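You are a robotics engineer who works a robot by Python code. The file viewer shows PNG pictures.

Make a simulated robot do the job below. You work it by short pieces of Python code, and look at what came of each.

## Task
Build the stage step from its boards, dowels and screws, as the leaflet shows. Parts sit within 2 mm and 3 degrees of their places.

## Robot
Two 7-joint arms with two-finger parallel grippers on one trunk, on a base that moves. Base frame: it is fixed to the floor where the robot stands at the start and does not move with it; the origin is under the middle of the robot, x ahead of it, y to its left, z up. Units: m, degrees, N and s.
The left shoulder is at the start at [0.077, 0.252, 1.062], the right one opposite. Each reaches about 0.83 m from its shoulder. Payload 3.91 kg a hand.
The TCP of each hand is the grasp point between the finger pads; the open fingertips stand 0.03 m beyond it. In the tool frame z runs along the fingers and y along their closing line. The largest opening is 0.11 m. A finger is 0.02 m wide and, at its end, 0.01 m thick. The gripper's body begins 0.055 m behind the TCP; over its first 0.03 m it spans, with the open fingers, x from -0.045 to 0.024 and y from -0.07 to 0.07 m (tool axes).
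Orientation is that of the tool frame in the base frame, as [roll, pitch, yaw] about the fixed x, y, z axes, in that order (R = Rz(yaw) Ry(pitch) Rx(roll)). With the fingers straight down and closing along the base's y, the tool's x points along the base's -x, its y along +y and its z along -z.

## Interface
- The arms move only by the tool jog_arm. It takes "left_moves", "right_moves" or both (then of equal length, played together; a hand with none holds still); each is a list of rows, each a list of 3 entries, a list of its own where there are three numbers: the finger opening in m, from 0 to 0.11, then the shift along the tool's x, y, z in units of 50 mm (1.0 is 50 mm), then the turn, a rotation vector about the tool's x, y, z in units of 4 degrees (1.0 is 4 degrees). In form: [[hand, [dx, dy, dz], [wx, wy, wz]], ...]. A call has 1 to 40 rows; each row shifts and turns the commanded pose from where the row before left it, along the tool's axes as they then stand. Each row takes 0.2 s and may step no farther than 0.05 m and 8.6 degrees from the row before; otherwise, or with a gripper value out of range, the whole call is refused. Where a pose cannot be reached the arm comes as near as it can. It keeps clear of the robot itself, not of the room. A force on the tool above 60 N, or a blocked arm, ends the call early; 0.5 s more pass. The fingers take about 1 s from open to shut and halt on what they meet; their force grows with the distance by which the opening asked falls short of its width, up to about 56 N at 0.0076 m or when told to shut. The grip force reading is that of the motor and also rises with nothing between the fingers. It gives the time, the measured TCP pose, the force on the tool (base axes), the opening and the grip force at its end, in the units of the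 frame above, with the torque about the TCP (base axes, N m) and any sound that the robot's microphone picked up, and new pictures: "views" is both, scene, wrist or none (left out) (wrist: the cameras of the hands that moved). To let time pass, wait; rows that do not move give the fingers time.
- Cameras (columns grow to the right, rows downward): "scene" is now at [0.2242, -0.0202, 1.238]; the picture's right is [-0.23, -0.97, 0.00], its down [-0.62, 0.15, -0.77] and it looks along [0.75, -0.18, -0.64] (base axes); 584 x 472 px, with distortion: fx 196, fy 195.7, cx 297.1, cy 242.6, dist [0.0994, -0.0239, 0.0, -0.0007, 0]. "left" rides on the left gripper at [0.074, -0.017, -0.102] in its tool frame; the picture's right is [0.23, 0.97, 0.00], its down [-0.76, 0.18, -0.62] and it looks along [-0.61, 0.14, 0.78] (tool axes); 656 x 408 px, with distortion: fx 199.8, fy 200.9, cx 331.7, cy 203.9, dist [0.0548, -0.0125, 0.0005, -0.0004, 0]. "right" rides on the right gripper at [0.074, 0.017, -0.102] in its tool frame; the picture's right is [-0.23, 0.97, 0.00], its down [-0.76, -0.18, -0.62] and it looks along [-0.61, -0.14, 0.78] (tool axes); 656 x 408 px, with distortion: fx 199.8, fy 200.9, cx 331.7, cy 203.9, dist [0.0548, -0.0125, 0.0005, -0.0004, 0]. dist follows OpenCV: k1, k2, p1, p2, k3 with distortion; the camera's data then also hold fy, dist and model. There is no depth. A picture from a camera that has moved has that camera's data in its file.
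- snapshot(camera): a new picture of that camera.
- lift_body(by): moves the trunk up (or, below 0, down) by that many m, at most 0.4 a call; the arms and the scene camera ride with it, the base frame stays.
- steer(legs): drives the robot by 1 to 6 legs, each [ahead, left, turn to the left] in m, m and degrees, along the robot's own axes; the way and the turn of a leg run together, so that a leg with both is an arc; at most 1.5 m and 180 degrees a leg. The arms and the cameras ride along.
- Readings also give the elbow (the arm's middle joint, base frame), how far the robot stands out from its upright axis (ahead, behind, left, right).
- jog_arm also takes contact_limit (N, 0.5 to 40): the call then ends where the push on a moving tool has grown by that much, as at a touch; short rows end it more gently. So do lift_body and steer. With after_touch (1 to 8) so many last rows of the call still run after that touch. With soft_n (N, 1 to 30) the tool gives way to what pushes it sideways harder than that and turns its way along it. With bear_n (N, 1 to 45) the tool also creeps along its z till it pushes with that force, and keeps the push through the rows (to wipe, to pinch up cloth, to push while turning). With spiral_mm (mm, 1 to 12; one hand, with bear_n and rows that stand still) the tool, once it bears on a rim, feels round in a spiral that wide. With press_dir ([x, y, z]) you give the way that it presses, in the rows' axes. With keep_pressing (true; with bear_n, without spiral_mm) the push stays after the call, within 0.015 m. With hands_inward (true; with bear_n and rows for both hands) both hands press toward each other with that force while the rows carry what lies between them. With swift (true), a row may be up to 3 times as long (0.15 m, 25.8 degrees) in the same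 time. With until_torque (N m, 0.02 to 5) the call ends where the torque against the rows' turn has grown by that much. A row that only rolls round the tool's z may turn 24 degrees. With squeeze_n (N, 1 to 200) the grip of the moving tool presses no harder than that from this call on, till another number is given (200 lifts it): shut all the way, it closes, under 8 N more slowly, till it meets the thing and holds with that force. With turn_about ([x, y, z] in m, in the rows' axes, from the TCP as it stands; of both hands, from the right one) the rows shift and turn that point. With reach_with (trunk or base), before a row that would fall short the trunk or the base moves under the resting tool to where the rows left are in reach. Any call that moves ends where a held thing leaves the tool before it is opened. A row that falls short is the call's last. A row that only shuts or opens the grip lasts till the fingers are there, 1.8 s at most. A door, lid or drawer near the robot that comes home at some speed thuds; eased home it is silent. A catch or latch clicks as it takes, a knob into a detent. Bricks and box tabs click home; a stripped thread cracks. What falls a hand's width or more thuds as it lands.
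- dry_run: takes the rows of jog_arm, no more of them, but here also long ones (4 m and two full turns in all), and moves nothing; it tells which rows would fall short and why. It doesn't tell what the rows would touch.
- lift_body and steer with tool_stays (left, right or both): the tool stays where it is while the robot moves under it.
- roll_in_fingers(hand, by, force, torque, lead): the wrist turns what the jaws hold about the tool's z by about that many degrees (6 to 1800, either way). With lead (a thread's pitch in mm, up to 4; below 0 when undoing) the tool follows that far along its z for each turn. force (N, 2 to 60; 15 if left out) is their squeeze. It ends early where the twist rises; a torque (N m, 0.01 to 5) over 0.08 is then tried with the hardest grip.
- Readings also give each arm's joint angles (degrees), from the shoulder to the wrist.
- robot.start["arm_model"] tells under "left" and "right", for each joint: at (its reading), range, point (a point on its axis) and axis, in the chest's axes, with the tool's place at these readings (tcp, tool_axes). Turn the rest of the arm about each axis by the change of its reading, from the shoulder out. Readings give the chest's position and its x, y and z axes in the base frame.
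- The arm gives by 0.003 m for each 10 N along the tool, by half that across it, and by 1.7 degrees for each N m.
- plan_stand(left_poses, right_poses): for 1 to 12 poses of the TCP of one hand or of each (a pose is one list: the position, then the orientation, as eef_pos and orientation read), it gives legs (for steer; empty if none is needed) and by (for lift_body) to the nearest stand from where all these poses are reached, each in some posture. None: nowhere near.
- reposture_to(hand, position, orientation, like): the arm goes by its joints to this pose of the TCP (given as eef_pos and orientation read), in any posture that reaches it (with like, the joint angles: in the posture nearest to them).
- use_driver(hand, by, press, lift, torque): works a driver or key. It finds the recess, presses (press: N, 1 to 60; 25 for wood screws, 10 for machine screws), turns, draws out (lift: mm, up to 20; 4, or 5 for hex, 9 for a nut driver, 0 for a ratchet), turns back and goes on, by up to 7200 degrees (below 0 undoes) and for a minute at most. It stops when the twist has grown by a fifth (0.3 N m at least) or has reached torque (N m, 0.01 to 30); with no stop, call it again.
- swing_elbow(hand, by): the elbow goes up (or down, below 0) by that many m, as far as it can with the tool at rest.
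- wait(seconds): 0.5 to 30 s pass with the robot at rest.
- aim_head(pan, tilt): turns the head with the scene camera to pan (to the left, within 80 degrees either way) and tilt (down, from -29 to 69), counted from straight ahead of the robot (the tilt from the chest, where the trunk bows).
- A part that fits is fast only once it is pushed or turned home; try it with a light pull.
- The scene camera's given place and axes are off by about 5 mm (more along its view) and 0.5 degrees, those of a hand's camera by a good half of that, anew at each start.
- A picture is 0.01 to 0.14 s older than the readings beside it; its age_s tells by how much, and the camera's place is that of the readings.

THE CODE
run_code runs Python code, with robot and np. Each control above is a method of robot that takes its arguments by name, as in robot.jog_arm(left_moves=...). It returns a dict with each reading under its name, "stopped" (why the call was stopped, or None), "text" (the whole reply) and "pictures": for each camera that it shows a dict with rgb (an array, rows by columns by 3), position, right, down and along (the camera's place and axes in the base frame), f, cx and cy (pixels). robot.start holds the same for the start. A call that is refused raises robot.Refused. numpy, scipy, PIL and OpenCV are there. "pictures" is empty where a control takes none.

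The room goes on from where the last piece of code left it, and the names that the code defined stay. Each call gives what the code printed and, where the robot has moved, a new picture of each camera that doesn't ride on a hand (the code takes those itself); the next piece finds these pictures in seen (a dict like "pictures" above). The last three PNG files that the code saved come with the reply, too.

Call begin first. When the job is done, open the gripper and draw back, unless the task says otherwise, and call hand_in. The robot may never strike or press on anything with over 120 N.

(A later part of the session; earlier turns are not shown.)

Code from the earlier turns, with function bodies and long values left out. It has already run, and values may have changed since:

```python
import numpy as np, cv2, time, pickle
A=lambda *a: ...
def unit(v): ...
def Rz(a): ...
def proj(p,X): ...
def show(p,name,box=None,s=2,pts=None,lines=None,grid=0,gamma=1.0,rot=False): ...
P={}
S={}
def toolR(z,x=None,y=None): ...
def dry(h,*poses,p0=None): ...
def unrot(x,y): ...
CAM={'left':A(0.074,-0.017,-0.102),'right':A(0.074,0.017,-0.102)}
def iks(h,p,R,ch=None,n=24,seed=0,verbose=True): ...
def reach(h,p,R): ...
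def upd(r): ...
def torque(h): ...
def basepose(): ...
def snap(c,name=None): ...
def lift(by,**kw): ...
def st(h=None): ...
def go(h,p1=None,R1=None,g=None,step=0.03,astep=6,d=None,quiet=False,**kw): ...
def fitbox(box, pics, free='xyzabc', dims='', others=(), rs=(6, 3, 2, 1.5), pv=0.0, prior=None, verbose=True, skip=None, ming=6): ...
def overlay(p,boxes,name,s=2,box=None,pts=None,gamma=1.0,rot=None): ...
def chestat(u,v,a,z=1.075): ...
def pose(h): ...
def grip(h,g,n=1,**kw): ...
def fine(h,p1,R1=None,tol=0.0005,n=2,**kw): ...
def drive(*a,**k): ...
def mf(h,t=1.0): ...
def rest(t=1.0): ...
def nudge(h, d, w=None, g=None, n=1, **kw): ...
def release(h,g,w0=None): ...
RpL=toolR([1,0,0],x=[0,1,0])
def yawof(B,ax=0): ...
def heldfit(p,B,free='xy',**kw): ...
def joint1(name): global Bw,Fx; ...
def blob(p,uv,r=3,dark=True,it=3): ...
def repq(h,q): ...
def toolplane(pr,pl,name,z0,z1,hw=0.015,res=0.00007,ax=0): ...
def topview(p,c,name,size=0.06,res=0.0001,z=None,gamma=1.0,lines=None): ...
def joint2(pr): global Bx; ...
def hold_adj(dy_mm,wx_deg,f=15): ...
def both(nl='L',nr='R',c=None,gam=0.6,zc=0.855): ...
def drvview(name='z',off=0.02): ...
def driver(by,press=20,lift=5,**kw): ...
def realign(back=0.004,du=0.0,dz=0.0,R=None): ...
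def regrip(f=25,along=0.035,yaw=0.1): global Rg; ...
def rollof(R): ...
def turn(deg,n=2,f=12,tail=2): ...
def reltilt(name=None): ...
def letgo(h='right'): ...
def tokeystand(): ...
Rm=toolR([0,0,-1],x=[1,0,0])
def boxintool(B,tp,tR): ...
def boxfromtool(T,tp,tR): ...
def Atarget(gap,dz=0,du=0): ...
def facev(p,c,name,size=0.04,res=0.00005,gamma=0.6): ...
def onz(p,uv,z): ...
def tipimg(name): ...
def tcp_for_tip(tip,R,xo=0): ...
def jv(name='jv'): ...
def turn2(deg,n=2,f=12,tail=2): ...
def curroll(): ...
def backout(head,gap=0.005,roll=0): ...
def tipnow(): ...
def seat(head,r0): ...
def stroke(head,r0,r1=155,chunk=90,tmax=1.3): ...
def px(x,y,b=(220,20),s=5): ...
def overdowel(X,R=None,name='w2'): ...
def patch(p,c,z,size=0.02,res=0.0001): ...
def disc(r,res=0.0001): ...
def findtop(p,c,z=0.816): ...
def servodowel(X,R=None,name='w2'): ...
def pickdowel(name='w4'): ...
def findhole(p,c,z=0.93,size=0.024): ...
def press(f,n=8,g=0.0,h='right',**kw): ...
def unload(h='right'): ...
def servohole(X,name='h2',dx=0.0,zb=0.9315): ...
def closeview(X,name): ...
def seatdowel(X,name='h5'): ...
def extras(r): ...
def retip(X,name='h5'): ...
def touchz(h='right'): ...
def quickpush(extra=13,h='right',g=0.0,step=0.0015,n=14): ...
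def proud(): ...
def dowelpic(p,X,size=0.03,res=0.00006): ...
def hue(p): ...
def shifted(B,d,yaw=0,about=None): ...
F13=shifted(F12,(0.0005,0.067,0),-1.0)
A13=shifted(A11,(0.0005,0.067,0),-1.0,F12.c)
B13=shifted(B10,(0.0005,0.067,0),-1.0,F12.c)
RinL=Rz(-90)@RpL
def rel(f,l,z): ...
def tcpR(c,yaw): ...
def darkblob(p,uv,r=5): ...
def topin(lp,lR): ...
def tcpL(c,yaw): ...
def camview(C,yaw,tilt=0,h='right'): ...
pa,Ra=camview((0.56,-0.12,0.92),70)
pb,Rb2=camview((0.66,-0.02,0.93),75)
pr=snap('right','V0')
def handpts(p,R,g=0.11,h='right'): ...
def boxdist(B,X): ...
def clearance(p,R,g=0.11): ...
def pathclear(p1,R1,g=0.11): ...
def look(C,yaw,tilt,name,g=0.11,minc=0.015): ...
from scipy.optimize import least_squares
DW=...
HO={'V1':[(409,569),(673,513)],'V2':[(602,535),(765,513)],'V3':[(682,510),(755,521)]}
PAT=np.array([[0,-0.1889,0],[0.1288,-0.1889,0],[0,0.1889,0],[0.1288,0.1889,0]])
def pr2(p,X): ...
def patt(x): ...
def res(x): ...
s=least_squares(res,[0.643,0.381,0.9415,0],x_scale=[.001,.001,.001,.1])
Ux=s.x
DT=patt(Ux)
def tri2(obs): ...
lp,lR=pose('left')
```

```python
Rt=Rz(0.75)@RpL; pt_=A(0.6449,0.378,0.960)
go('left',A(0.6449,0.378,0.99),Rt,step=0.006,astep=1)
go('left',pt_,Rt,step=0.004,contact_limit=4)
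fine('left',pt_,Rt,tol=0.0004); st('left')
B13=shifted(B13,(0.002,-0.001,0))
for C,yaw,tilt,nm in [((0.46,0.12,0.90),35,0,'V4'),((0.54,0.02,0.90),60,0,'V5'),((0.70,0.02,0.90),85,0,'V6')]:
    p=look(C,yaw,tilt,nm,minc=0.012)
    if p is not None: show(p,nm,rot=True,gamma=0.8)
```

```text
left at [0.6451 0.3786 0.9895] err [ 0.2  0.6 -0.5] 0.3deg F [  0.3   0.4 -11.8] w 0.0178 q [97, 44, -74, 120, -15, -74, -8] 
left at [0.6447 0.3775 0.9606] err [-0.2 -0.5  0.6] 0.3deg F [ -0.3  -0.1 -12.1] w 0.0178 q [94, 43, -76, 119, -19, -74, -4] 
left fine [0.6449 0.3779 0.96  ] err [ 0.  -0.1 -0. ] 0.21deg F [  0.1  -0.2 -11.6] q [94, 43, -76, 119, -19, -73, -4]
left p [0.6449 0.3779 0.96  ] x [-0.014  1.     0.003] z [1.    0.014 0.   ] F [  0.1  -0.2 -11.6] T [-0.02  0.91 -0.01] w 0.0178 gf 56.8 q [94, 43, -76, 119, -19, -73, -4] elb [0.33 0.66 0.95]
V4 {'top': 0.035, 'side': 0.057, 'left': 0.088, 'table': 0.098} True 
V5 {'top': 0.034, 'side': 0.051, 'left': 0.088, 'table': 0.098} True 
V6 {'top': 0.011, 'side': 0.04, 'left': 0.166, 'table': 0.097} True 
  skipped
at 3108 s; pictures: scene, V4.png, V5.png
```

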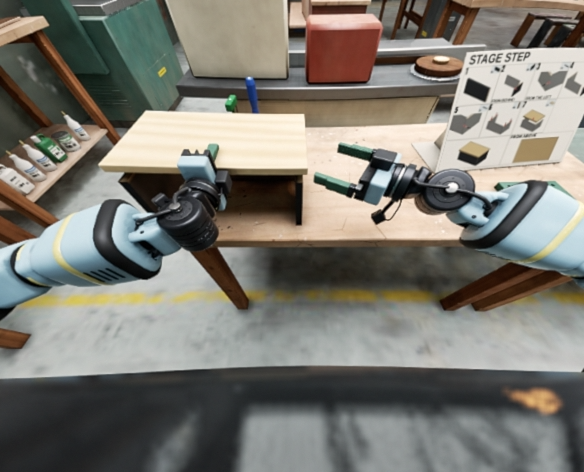

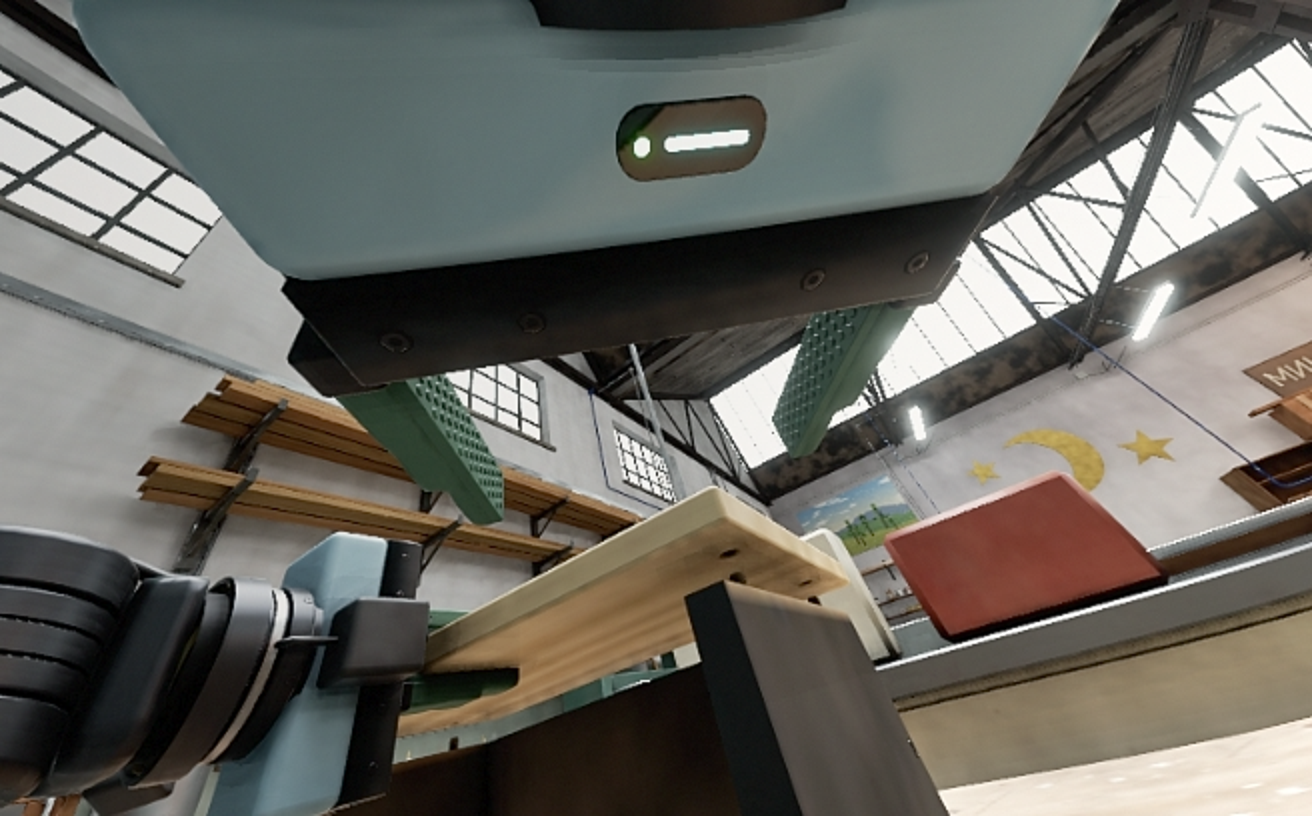

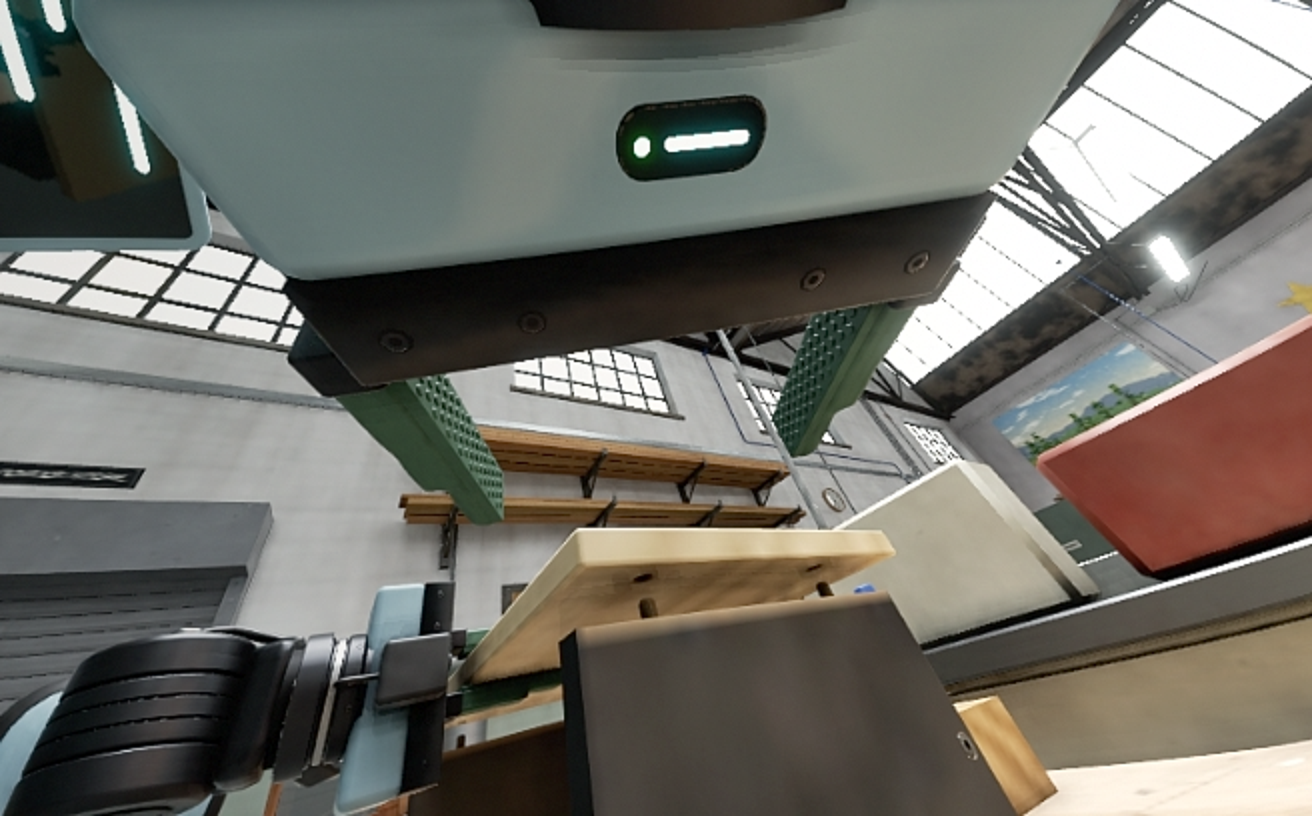

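```python
import cv2
from PIL import Image, ImageDraw
def vpatch(p,X,w=0.032,h=0.032,res=0.0001):
    d=A(X)-p['position'] if 'position' in p else None
    return d
print([k for k in P['V5'].keys()])
p=look((0.70,0.01,0.905),85,0,'V6',minc=0.012)
print(P['V5']['position'], pose('right')[0])
```

```text
['position', 'right', 'down', 'along', 'f', 'cx', 'cy', 'fy', 'dist', 'model', 'age_s', 'rgb', 'cam', 'raw', 'S', 'tool', 'fk', 'base', 'tp', 'tR']
V6 {'top': 0.016, 'side': 0.044, 'left': 0.166, 'table': 0.097} True 
[0.5364 0.0223 0.8968] [0.7258 0.1095 0.9794]
at 3111 s; pictures: scene
```

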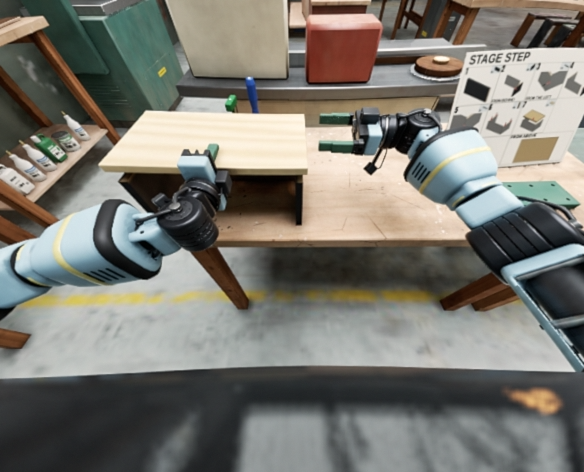

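```python
def vpatch(p,X,w=0.032,h=0.036,res=0.0001,gamma=0.8):
    d=A(X)-p['position']; d[2]=0; d=unit(d); ex=np.cross(d,A(0,0,1))   # picture right
    xs=(np.arange(int(w/res))-w/res/2+0.5)*res; zs=-(np.arange(int(h/res))-h/res/2+0.5)*res
    G=A(X)[None,None]+xs[None,:,None]*ex+zs[:,None,None]*A(0,0,1)
    uv=np.asarray(proj(p,G.reshape(-1,3)))[...,:2].reshape(G.shape[0],G.shape[1],2).astype(np.float32)
    im=cv2.remap(p['rgb'],uv[...,0],uv[...,1],cv2.INTER_CUBIC)
    return im,ex,xs,zs
def pairs(names,idx=(0,1),name='pairs',zc=0.002,stretch=True):
    rows=[]
    for i in idx:
        row=[]
        for k in names:
            im,ex,xs,zs=vpatch(P[k],DT[i]+A(0,0,zc))
            f=im.astype(float)
            if stretch: lo,hi=np.percentile(f,1),np.percentile(f,99); f=np.clip((f-lo)/(hi-lo),0,1)**0.8*255
            I=Image.fromarray(f.astype(np.uint8)); D=ImageDraw.Draw(I); W,H=I.size
            for m in range(-15,16):
                x=W/2+m*10; D.line([(x,0),(x,14 if m%5==0 else 6)],fill=(255,0,0)); 
            for m in range(-15,16):
                y=H/2+zc*1e4-m*10; D.line([(0,y),(14 if m%5==0 else 6,y)],fill=(255,0,0) if m else (0,255,0))
            for y in range(0,H,12): D.line([(W/2,y),(W/2,y+2)],fill=(0,255,255))
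            D.text((20,H-14),'%s d%d ex=(%.2f,%.2f)'%(k,i,ex[0],ex[1]),fill=(0,255,0))
            row.append(np.array(I))
        rows.append(np.hstack(row))
    Image.fromarray(np.vstack(rows)).save(name+'.png')
pairs(['V4','V5','V6']); show(P['V6'],'V6',rot=True,gamma=0.8)
```

```text
at 3111 s; pictures: pairs.png, V6.png
```

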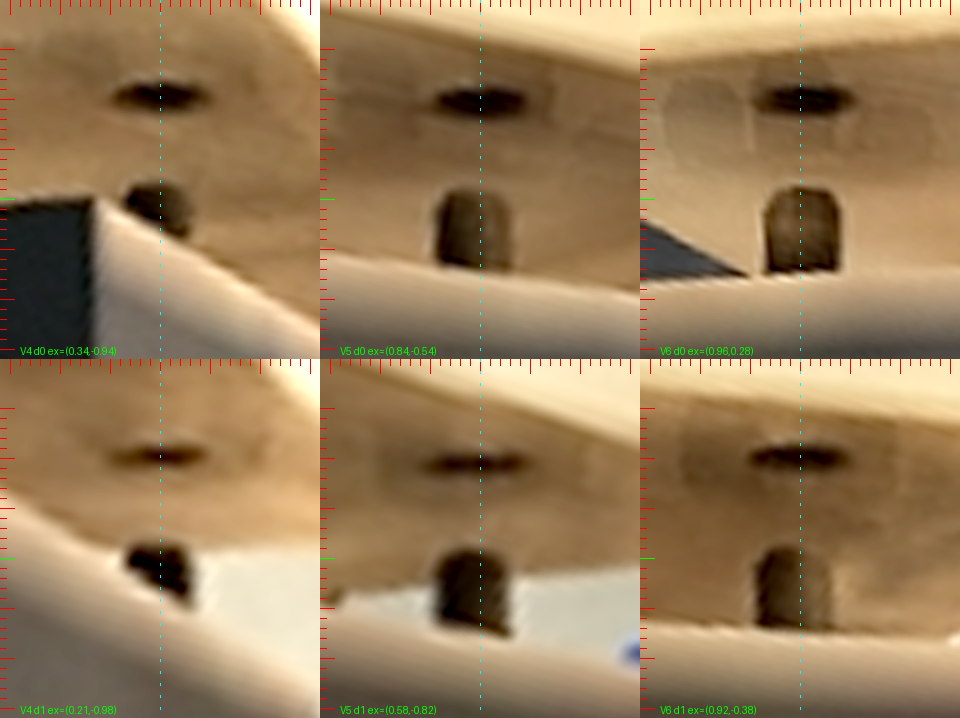

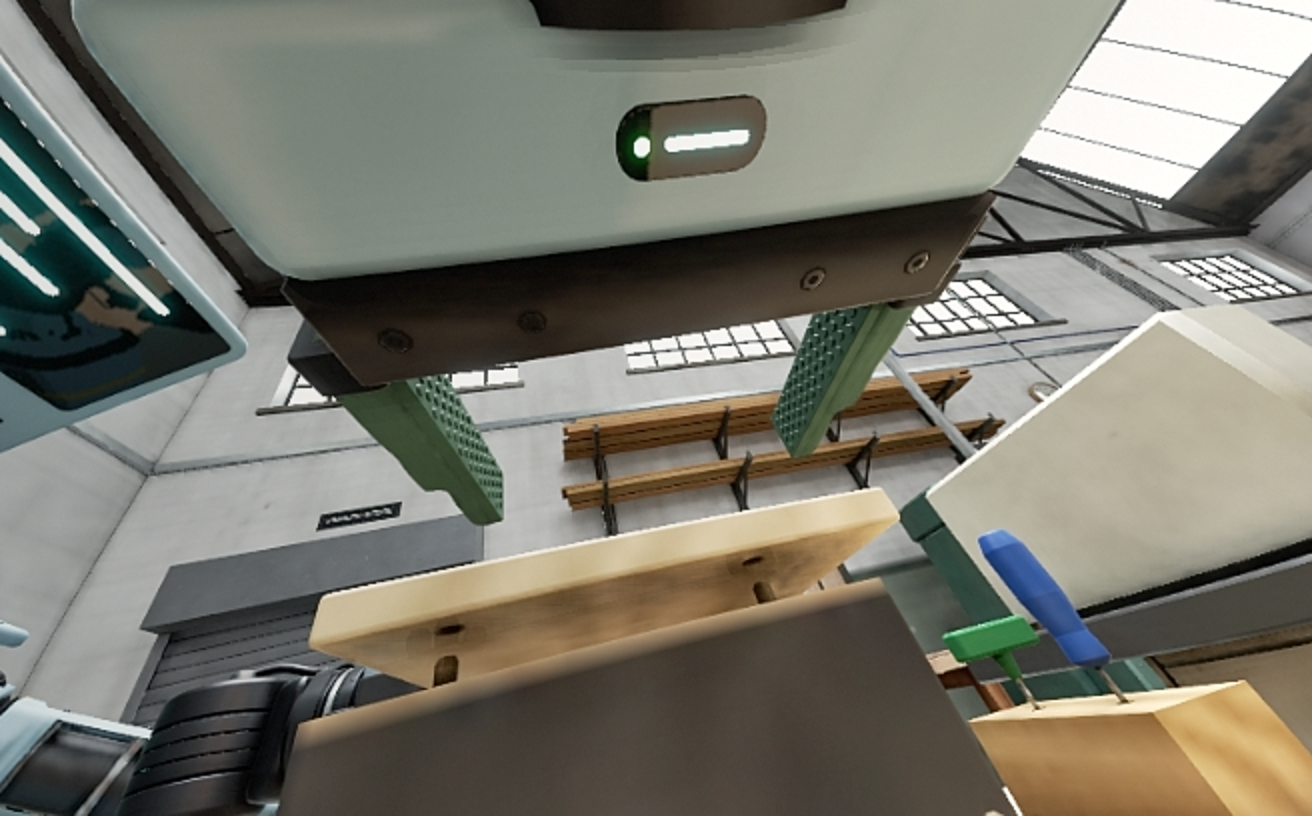

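```python
p=look((0.53,0.04,0.91),60,0,'V7',minc=0.012)
p=look((0.50,0.13,0.895),50,0,'V8',minc=0.012)
names=[k for k in ['V4','V5','V7','V8'] if k in P]
pairs(names,idx=(2,3,0),name='pairs')
if p is not None: show(p,'V8',rot=True,gamma=0.8,pts=[pr2(p,X) for X in DT]) if 0 else show(p,'V8',rot=True,gamma=0.8)
```

```text
V7 {'top': 0.009, 'side': 0.045, 'left': 0.148, 'table': 0.103} True 
  skipped
V8 {'top': -0.009, 'side': 0.029, 'left': 0.064, 'table': 0.093} True 
  skipped
at 3111 s; pictures: scene, pairs.png
```

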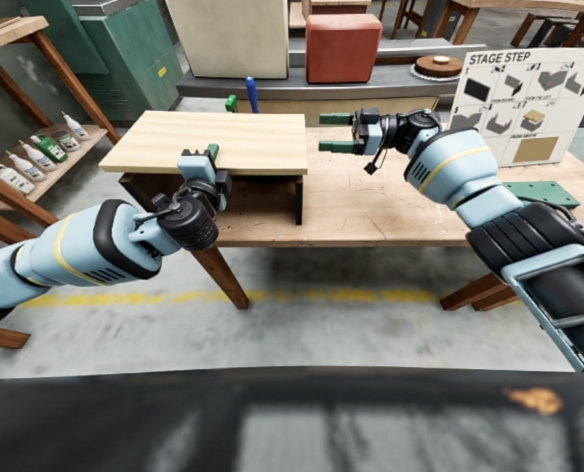

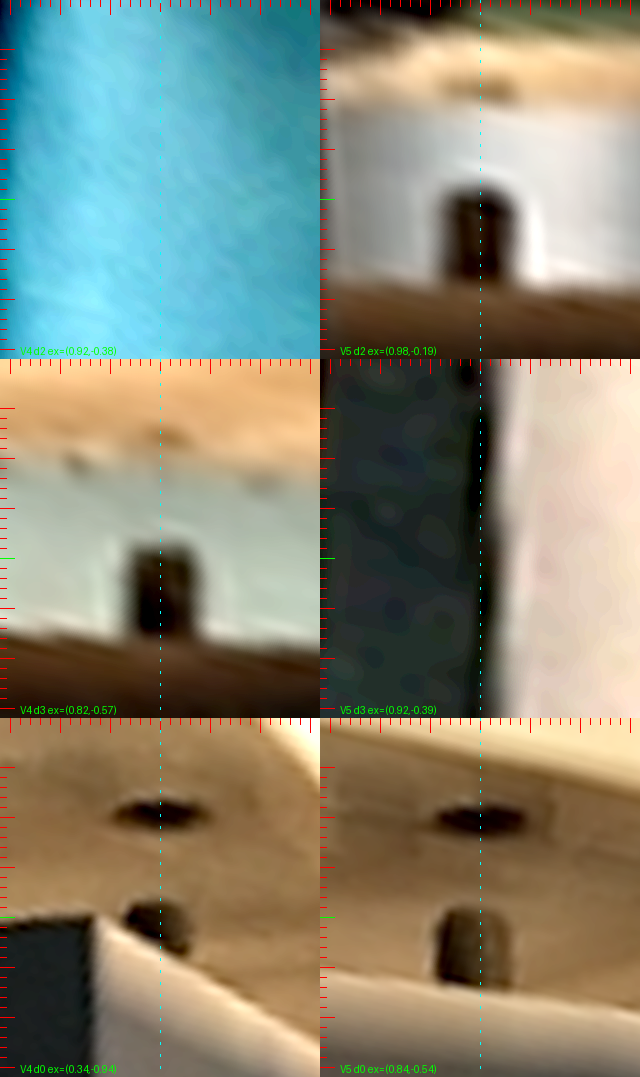

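```python
nudge('left',A(-0.0003,0.0002,-0.005),n=5,contact_limit=3); st('left')
upd(robot.wait(seconds=0.5)); snap('right','V9')
r=nudge('left',A(0,0,-0.008),n=12,contact_limit=3); print(mf('left',0.8).round(1),torque('left').round(2)); st('left')
snap('right','V10')
pairs(['V6','V9','V10'])
```

```text
left p [0.6446 0.3778 0.9551] x [-0.014  1.     0.003] z [1.    0.014 0.002] F [ -0.1   0.1 -11.6] T [-0.03  0.93 -0.01] w 0.0178 gf 55.9 q [94, 43, -77, 118, -20, -73, -4] elb [0.33 0.66 0.94]
[ -1.5   0.2 -10.4] [-0.14  0.84  0.  ]
left p [0.6443 0.3778 0.9476] x [-0.016  1.     0.002] z [1.    0.016 0.002] F [ -1.4  -0.6 -10.2] T [-0.14  0.84  0.  ] w 0.0178 gf 56.3 q [93, 43, -77, 118, -21, -73, -4] elb [0.33 0.66 0.94]
at 3116 s; pictures: scene, pairs.png
```

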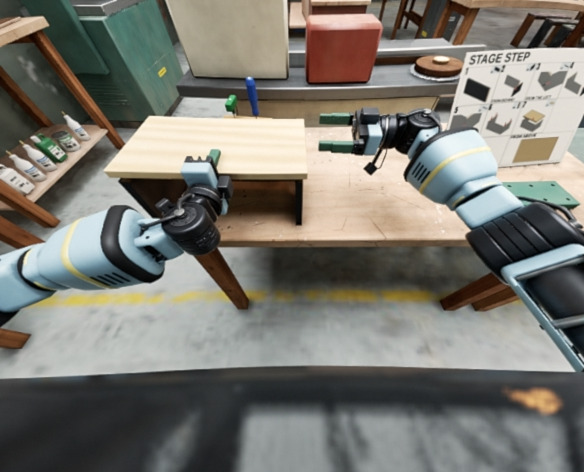

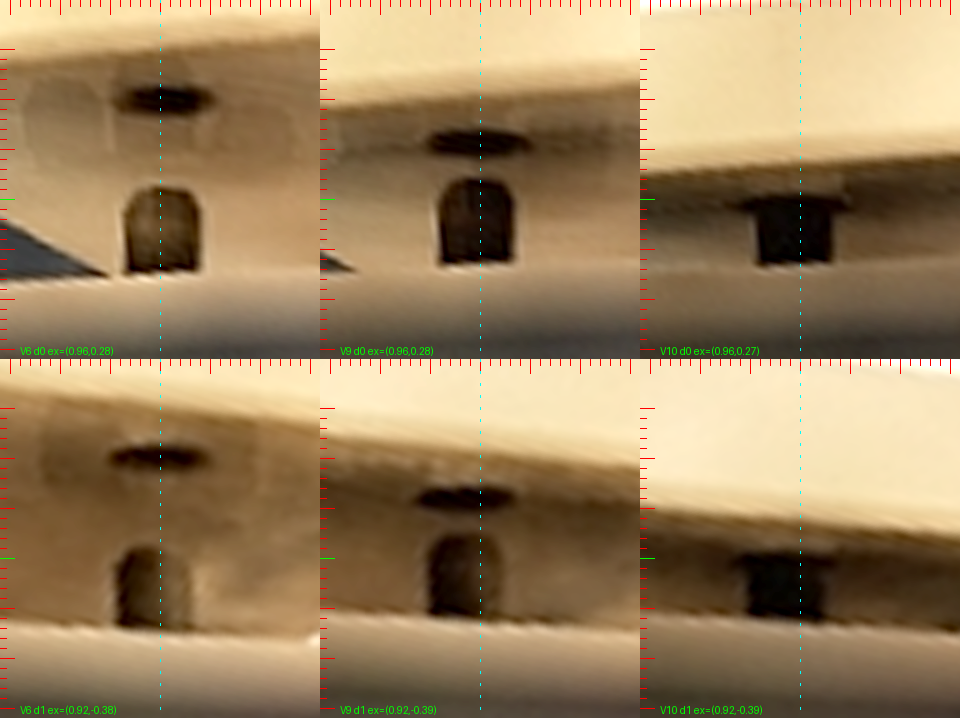

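```python
for i in range(8):
    nudge('left',A(0,0,-0.0008),n=2); f=mf('left',0.5); lp,lR=pose('left')
    print(lp.round(4),f.round(1),torque('left').round(2),'pitch %.2f roll %.2f'%(np.degrees(lR[2,2]),np.degrees(lR[2,0])))
    if f[2]>0: break
snap('right','V11'); pairs(['V10','V11'])
```

```text
[0.6441 0.3779 0.9472] [-1.5  1.8 -7. ] [-0.14  0.88  0.01] pitch 0.20 roll 0.20
[0.6441 0.3779 0.947 ] [-1.4  2.2 -6.3] [-0.11  0.91  0.04] pitch 0.20 roll 0.20
[0.6439 0.378  0.9468] [ 1.7 -0.3 -4.1] [-0.07  0.85  0.07] pitch 0.50 roll 0.10
[0.6437 0.3781 0.9464] [-0.2  0.1 -1.1] [-0.16  0.71  0.05] pitch 0.60 roll 0.10
[0.6435 0.3781 0.9461] [-0.2 -0.4  2.5] [-0.09  0.67  0.04] pitch 0.60 roll 0.20
at 3122 s; pictures: scene, pairs.png
```

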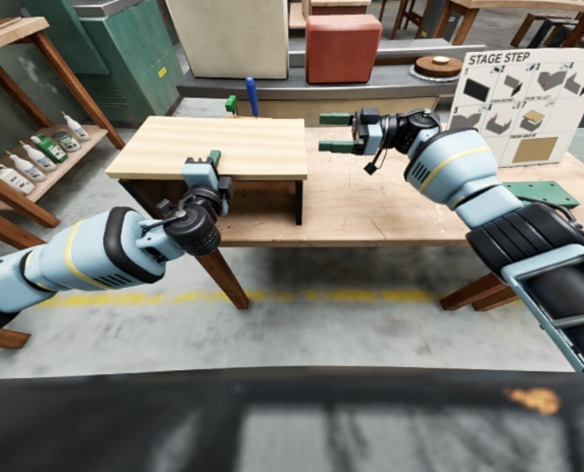

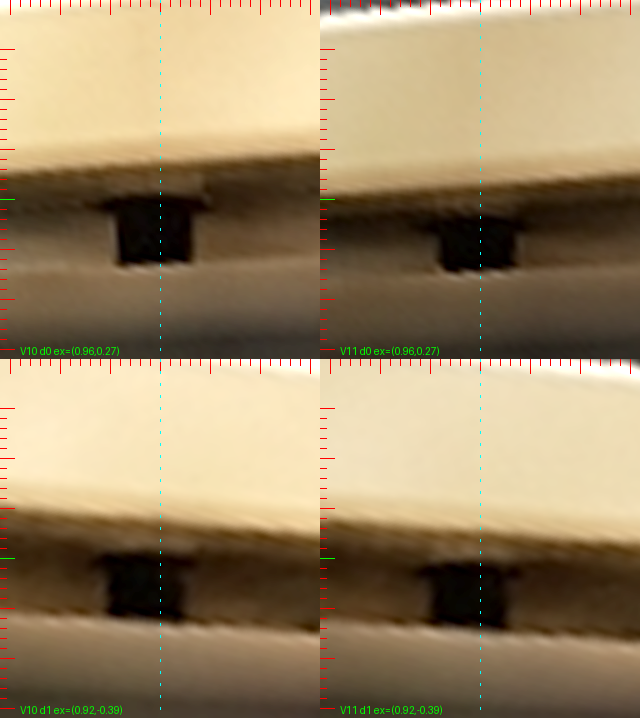

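```python
for i in range(5):
    T=torque('left')
    if abs(T[1])<0.1: break
    nudge('left',A(0,0,0),w=A(np.clip(T[0]*1.2,-0.3,0.3),np.clip(T[1]*1.5,-0.6,0.6),0),n=3); f=mf('left',0.5); lp,lR=pose('left')
    print(lp.round(4),f.round(1),torque('left').round(2),'pitch %.2f roll %.2f'%(np.degrees(lR[2,2]),np.degrees(lR[2,0])))
snap('right','V12'); pairs(['V11','V12'])
```

```text
[0.6434 0.3782 0.9464] [0.3 0.2 3.9] [ 0.01  0.38 -0.03] pitch 0.60 roll 0.20
[0.6433 0.3783 0.9466] [ 0.1 -0.   2.9] [-0.    0.08  0.03] pitch 0.60 roll 0.20
at 3124 s; pictures: scene, pairs.png
```

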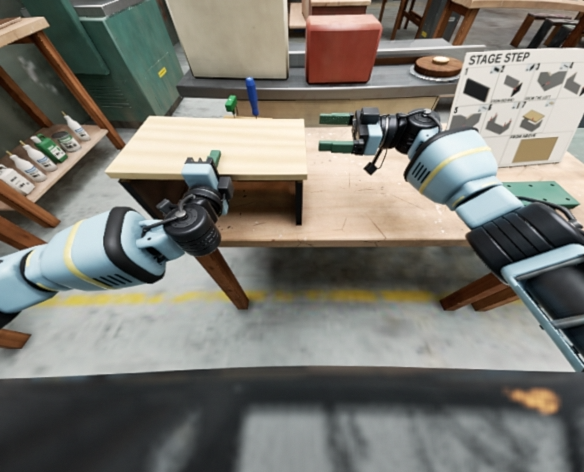

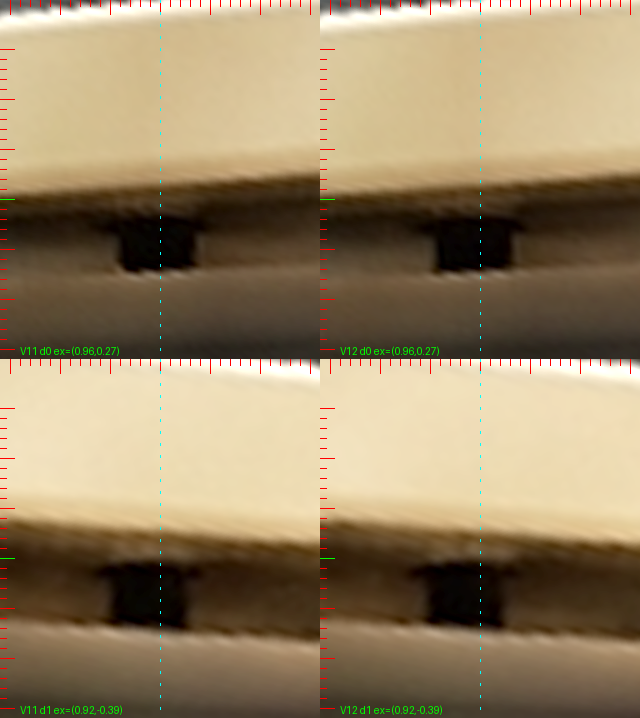

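```python
nudge('left',A(0,0,0.0006),n=2); print(mf('left',0.5).round(1),torque('left').round(2))
release('left',0.045); st('left')
lp,lR=pose('left'); Ttop=topin(lp,lR); print(Ttop)
go('left',lp+A(-0.085,-0.001,0),lR,g=0.045,step=0.005,contact_limit=4); st('left')
snap('right','V13'); pairs(['V12','V13'])
```

```text
[0.1 0.2 1. ] [-0.02  0.    0.03]
release left 0.0449 
left p [0.6454 0.3776 0.9443] x [-0.016  1.     0.002] z [ 1.     0.016 -0.016] F [ 0.1 -0.5  0. ] T [ 0.02  0.04 -0.04] w 0.0449 gf 0.0 q [93, 43, -76, 118, -20, -73, -4] elb [0.33 0.66 0.94]
Box(c=[722.3 378.8 943.1] x=[ 0.9998  0.0157 -0.0157] y=[-0.0157  0.9999  0.0017] z=[ 0.0157 -0.0015  0.9999] dim=[233. 412.  18.])
left at [0.5589 0.3776 0.9419] err [-1.5  1.1 -2.4] 0.0deg F [ 0.3  0.1 -0.5] w 0.0449 q [87, 47, -78, 134, -25, -84, -6] 
left p [0.5589 0.3776 0.9419] x [-0.016  1.     0.002] z [ 1.     0.016 -0.016] F [ 0.3  0.1 -0.5] T [ 0.   -0.01  0.02] w 0.0449 gf 0.0 q [87, 47, -78, 134, -25, -84, -6] elb [0.31 0.68 0.93]
at 3132 s; pictures: scene, pairs.png
```

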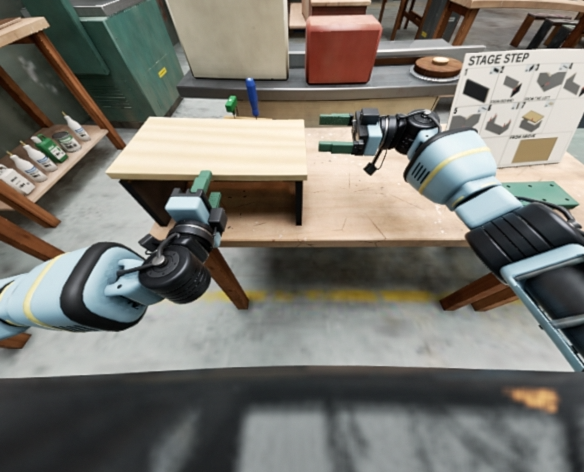

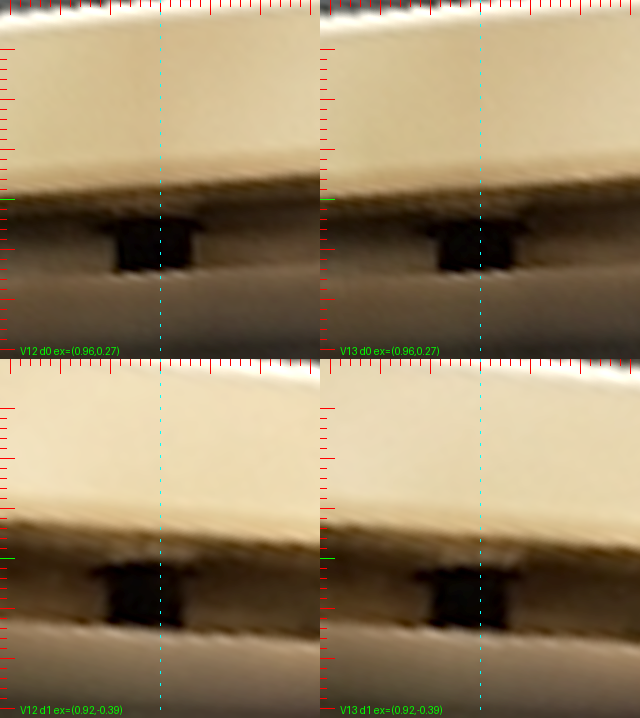

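```python
tp,tR=pose('right')
go('right',tp+A(-0.08,-0.10,0.03),tR,step=0.015)
drive(-0.25,0.30,0)
bp=basepose(); B0=A(bp[0],bp[1],0); Rb=Rz(bp[2]); st('left'); st('right')
ch=chestat(0,0,0)
iks('right',A(0.45,-0.2,1.05),Rm,ch=ch); iks('left',A(0.45,0.2,1.05),Rm,ch=ch)
Rdiag=toolR(unit(A(0,1,-1)),x=unit(A(1,-0.6,-0.6)))
dry('right',(rel(0.52,-0.18,1.02),Rdiag),(rel(0.46,-0.2,1.05),Rm))
RinLb=Rb@RinL; RdiagL=toolR(unit(A(0,-1,-1)),x=[1,0,0])
dry('left',(rel(0.56,0.2,0.96),Rz(-30)@RpL),(rel(0.52,0.2,0.96),Rz(-60)@RpL),(rel(0.48,0.2,0.96),RinL),(rel(0.47,0.2,1.0),RdiagL),(rel(0.46,0.2,1.05),Rm))
```

```text
right at [0.6456 0.013  1.0102] err [-0.2  3.6  0.8] 0.1deg F [-0.5 -0.2  0.4] w 0.1096 q [91, 41, -45, 74, -36, 66, 106] 
drive None [-0.2531  0.2985  0.2   ] {'stops so far': '1, the hardest at 113 N'}
left p [0.2848 0.4791 0.9424] x [-0.021  1.     0.002] z [ 1.     0.021 -0.017] F [-0.5 -0.4 -0.2] T [ 0.02 -0.    0.01] w 0.0449 gf 0.0 q [87, 47, -78, 134, -25, -84, -6] elb [0.03 0.78 0.93]
right p [0.3735 0.1148 1.0102] x [ 0.005  0.001 -1.   ] z [0.082 0.997 0.002] F [ 0.3 -0.2  0.4] T [0.01 0.   0.03] w 0.1096 gf 0.2 q [91, 41, -45, 74, -36, 66, 106] elb [ 0.07 -0.15  0.95]
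    right [145, 45, -87, 110, -68, 102, 68] marg 13 elbow [ 0.31 -0.47  1.17]
    right [142, 45, -84, 110, 111, -104, -111] marg 11 elbow [ 0.32 -0.47  1.16]
    right [-17, 137, 71, 110, 120, -90, -118] marg 10 elbow [ 0.28 -0.46  1.23]
    right [-11, 139, 63, 110, -56, 85, 59] marg 8 elbow [ 0.27 -0.45  1.25]
    left [145, 45, -87, 110, -68, 102, 68] marg 13 elbow [0.31 0.47 1.17]
    left [142, 45, -84, 110, 111, -104, -111] marg 11 elbow [0.32 0.47 1.16]
    left [-17, 137, 71, 110, 120, -90, -118] marg 10 elbow [0.28 0.46 1.23]
    left [-11, 139, 63, 110, -56, 85, 59] marg 8 elbow [0.27 0.45 1.25]
11 every row is in reach
17 every row is in reach
at 3138 s; pictures: scene
```

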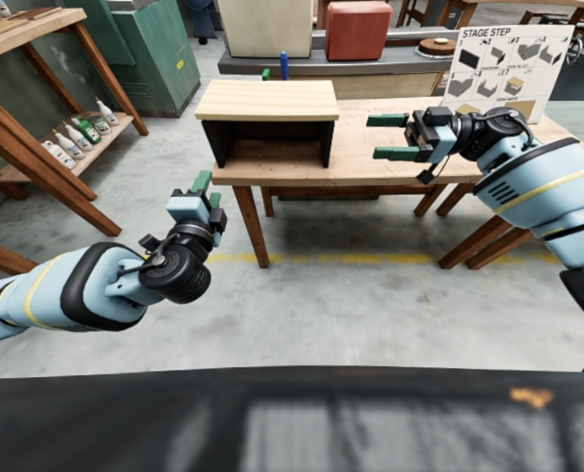

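```python
go('right',rel(0.52,-0.22,1.02),Rdiag,astep=4); go('right',rel(0.46,-0.22,1.05),Rm,astep=4,g=0.0)
for pp,RR in [(rel(0.56,0.2,0.96),Rz(-30)@RpL),(rel(0.52,0.2,0.96),Rz(-60)@RpL),(rel(0.48,0.2,0.96),RinL),(rel(0.47,0.2,1.0),RdiagL),(rel(0.46,0.2,1.05),Rm)]:
    go('left',pp,RR,astep=4)
grip('left',0.0,squeeze_n=20); grip('right',0.0,squeeze_n=20)
st('left'); st('right')
```

```text
right at [0.2661 0.0806 1.0205] err [-1.5  0.3  0.5] 0.3deg F [ 0.   0.2 -0.2] w 0.1096 q [105, 55, -50, 99, -63, 85, 87] 
right at [0.2083 0.0797 1.0495] err [ 0.7 -0.5 -0.5] 0.5deg F [-0.9 -1.1 -0.4] w 0.0001 q [136, 47, -76, 109, -73, 109, 66] 
left at [0.3066 0.5007 0.9594] err [ 0.5  0.2 -0.6] 0.1deg F [-0.2 -0.6 -0.3] w 0.0449 q [90, 66, -74, 128, -24, -30, 7] 
left at [0.2652 0.4998 0.9597] err [-0.9 -0.6 -0.3] 0.2deg F [ 0.5 -0.7  0.6] w 0.0449 q [61, 65, -37, 119, -39, 20, 18] 
left at [0.2267 0.5008 0.9599] err [ 0.5  0.6 -0.1] 0.4deg F [-0.2 -0.5 -0.1] w 0.0449 q [66, 58, -35, 105, -31, 59, 12] 
left at [0.2159 0.5    0.9995] err [-0.3 -0.2 -0.5] 0.2deg F [-0.1 -0.1  0.1] w 0.0449 q [100, 59, -50, 112, -64, 78, 51] 
left at [0.2049 0.5003 1.0531] err [-1.2  0.1  3.1] 0.4deg F [ 0.7  0.2 -0.1] w 0.0449 q [130, 42, -71, 109, -75, 111, 70] 
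grip left 0.0 0.1 F [0.3 0.6 0.4] T [0.   0.02 0.02] 
grip right 0.0001 38.9 F [ 0.1 -0.5 -0.8] T [-0.    0.05 -0.02] 
left p [0.2051 0.5    1.0521] x [ 1.    -0.     0.002] z [ 0.002  0.002 -1.   ] F [-0.3 -0.1 -0.7] T [0.01 0.01 0.03] w 0.0 gf 0.0 q [130, 42, -71, 109, -75, 111, 70] elb [0.08 0.76 1.13]
right p [0.2083 0.0793 1.0493] x [1.    0.005 0.   ] z [ 0.    -0.002 -1.   ] F [ 0.1 -0.5 -0.8] T [-0.    0.05 -0.02] w 0.0001 gf 38.9 q [133, 47, -76, 110, -74, 109, 66] elb [ 0.07 -0.17  1.14]
at 3160 s; pictures: scene
```

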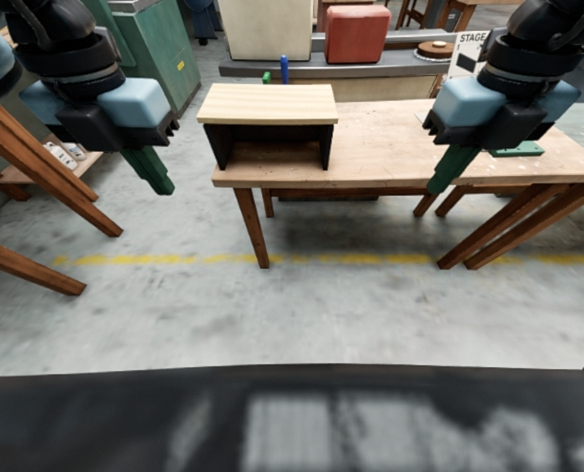

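```python
print(S['trunk travel left (down, up)'])
lift(0.08)
drive(0.22,0.38,0); st('left'); st('right')
Ttop.R=Rz(0.5); Ttop.c=A(0.722,0.379,0.947)
go('left',A(0.76,0.55,1.08),Rm,g=0.0); go('right',A(0.76,0.20,1.08),Rm,g=0.0)
upd(robot.wait(seconds=0.5))
pl=snap('left','W0'); pr=snap('right','W1')
Tt=fitbox(Ttop.copy(),[hue(pl),hue(pr)],free='xyc')
overlay(pl,[Tt],'W0',rot=True); overlay(pr,[Tt],'W1',rot=True)
```

```text
[-0.339, 0.176]
lift None [-0.2098  0.2987  1.1637] bow 24.9 [-0.419, 0.096] {'stops so far': '1, the hardest at 113 N'}
drive None [0.2148 0.3846 0.7   ] {'stops so far': '1, the hardest at 113 N'}
left p [0.6737 0.5863 1.1302] x [1.    0.007 0.003] z [ 0.003  0.002 -1.   ] F [0.2 0.1 0.6] T [-0.01 -0.01  0.03] w 0.0 gf 0.1 q [118, 40, -65, 106, -80, 115, 68] elb [0.54 0.83 1.19]
right p [0.6794 0.1656 1.1283] x [1.   0.01 0.  ] z [ 0.    -0.002 -1.   ] F [1.2 0.9 0. ] T [-0.04 -0.   -0.03] w 0.0001 gf 38.9 q [118, 44, -66, 106, -79, 115, 66] elb [ 0.54 -0.07  1.18]
left at [0.7599 0.5503 1.0791] err [-0.1  0.3 -0.9] 0.2deg F [0.6 0.5 0. ] w 0.0 q [125, 31, -85, 87, -82, 100, 56] 
right at [0.7598 0.1988 1.079 ] err [-0.2 -1.2 -1. ] 0.4deg F [0.3 0.8 0.6] w 0.0001 q [124, 35, -85, 89, -82, 100, 55] 
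Box(c=[724.  376.3 947. ] x=[1.     0.0037 0.    ] y=[-0.0037  1.      0.    ] z=[0. 0. 1.] dim=[233. 412.  18.]) n [59, 86] med px 0.31 sd [0.05 0.12 0.39]
at 3167 s; pictures: scene, W0.png, W1.png
```

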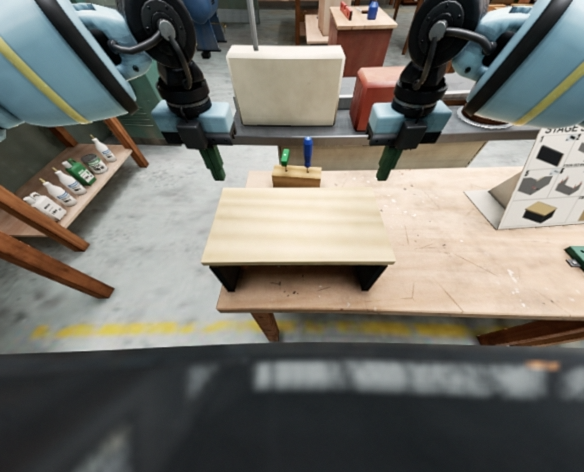

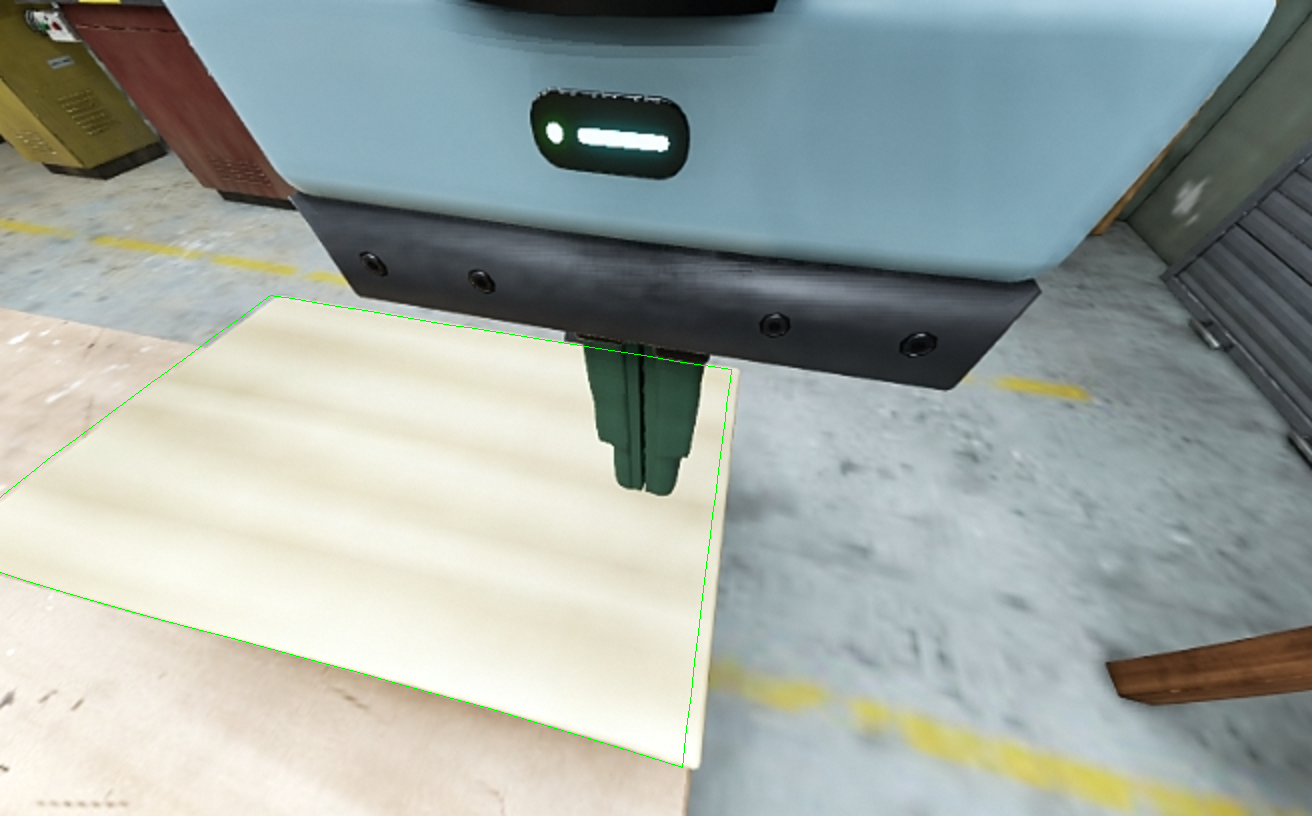

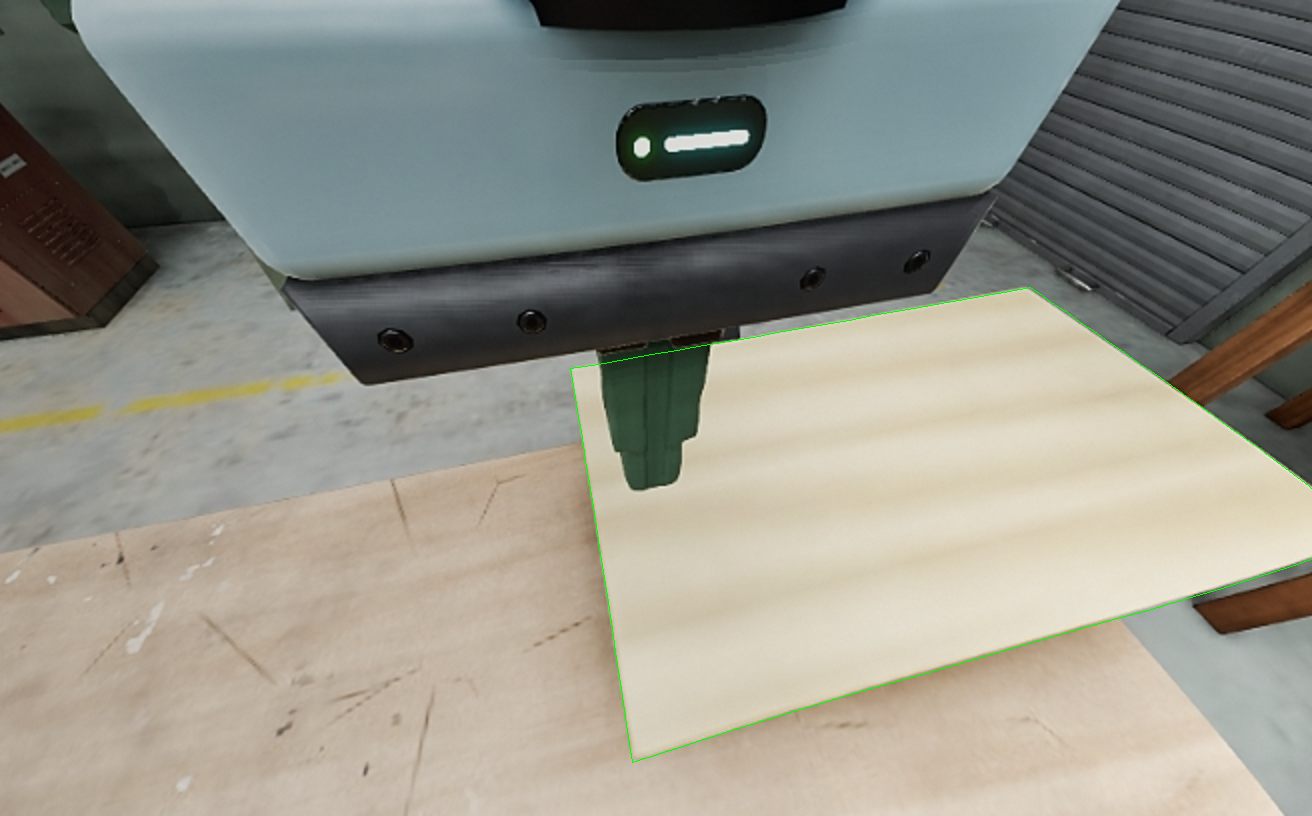

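```python
CORN={'RF':('right',0.775,0.192),'LF':('left',0.775,0.565),'RB':('right',0.648,0.192),'LB':('left',0.648,0.565)}
LOG=[]
def presscorner(k,forces,n=8):
    h,u,v=CORN[k]
    tp,tR=pose(h)
    go(h,A(u,v,max(tp[2],1.0)),Rm,g=0.0,quiet=True)
    go(h,A(u,v,0.996),Rm,g=0.0,quiet=True,step=0.01)
    z0=touchz(h); zs=[z0]
    for f in forces:
        r=press(f,n=n,h=h); zs.append(pose(h)[0][2])
        if r['stopped']: break
    unload(h); press(4,n=5,h=h); z1=pose(h)[0][2]
    nudge(h,A(0,0,0.015),n=3)
    LOG.append((k,forces,round(z0*1000,1),round(z1*1000,1))); print(LOG[-1],S.get('stops so far'))
presscorner('RF',[10,15]); presscorner('LF',[10,15])
```

```text
jog right stopped: stopped in row 13 (right hand): the force on the tool changed by as much as was asked; the commanded pose now lies on the row's line, as far along as the tool got 
press 4 z 986.1 [775.1 192.1] F [ 0.  -0.7  4.5] T [ 0.01 -0.02 -0.02] w 0.0001  
press 10 z 985.7 [775.3 192. ] F [-0.5 -1.7  8.8] T [-0.04  0.02  0.  ] w 0.0001  
press 15 z 983.6 [775.4 192.3] F [-0.5 -1.9 15.3] T [-0.06  0.1   0.01] w 0.0001  
press 4 z 983.6 [775.4 192.9] F [ 0.6 -0.8  4.4] T [-0.01  0.02  0.  ] w 0.0001  
('RF', [10, 15], np.float64(986.1), np.float64(983.6)) 1, the hardest at 113 N
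  jog left stopped: stopped in row 14 (left hand): the force on the tool changed by as much as was asked; the commanded pose now lies on the row's line, as far along as the tool got 
press 4 z 986.5 [774.4 564.6] F [-0.1  0.1  4.1] T [-0.02 -0.02  0.02] w 0.0  
press 10 z 986.0 [774.3 564.7] F [0.2 1.1 9.3] T [0.01 0.09 0.  ] w 0.0  
press 15 z 984.9 [774.9 564.4] F [-1.1  2.1 15. ] T [-0.    0.19 -0.01] w 0.0  
press 4 z 984.6 [774.1 564.4] F [0.7 1.  3.4] T [0.03 0.02 0.  ] w 0.0  
('LF', [10, 15], np.float64(986.5), np.float64(984.6)) 1, the hardest at 113 N
at 3200 s; pictures: scene
```

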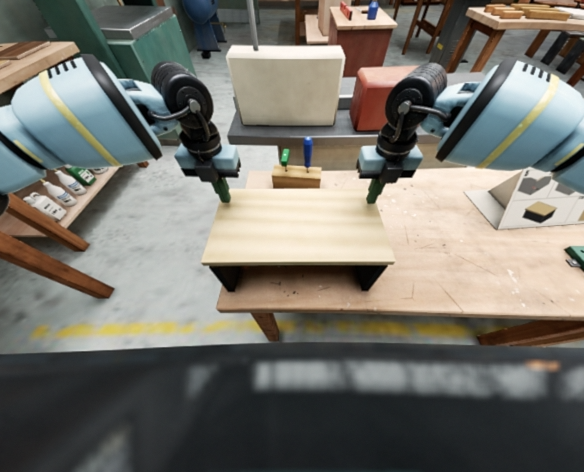

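```python
presscorner('RB',[12,20]); presscorner('LB',[12,20])
```

```text
jog right stopped: stopped in row 14 (right hand): the force on the tool changed by as much as was asked; the commanded pose now lies on the row's line, as far along as the tool got 
press 4 z 984.3 [647.2 190.8] F [-0.7 -0.8  4.7] T [ 0.01  0.02 -0.02] w 0.0001  
press 12 z 984.1 [647.1 190.7] F [-0.2 -1.9 10.6] T [0.02 0.03 0.01] w 0.0001  
press 20 z 983.1 [647.3 191.1] F [-1.3 -3.6 20.1] T [-0.    0.07 -0.01] w 0.0001  
press 4 z 983.7 [647.5 191.4] F [ 2.5 -0.1  2.1] T [ 0.01 -0.1  -0.07] w 0.0001  
('RB', [12, 20], np.float64(984.3), np.float64(983.7)) 1, the hardest at 113 N
  jog left stopped: stopped in row 12 (left hand): the force on the tool changed by as much as was asked; the commanded pose now lies on the row's line, as far along as the tool got 
press 4 z 984.4 [647.3 564.1] F [-0.2  0.2  4.3] T [ 0.03 -0.06  0.  ] w 0.0  
press 12 z 985.0 [647.4 563.8] F [-0.9  0.8 10.2] T [ 0.08 -0.07  0.01] w 0.0  
press 20 z 984.2 [647.1 564.1] F [-1.2  1.8 19.2] T [ 0.17 -0.04  0.03] w 0.0  
press 4 z 984.2 [647.6 564.3] F [-0.7  1.3  3.7] T [ 0.04 -0.03  0.01] w 0.0  
('LB', [12, 20], np.float64(984.4), np.float64(984.2)) 1, the hardest at 113 N
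at 3231 s; pictures: scene
```

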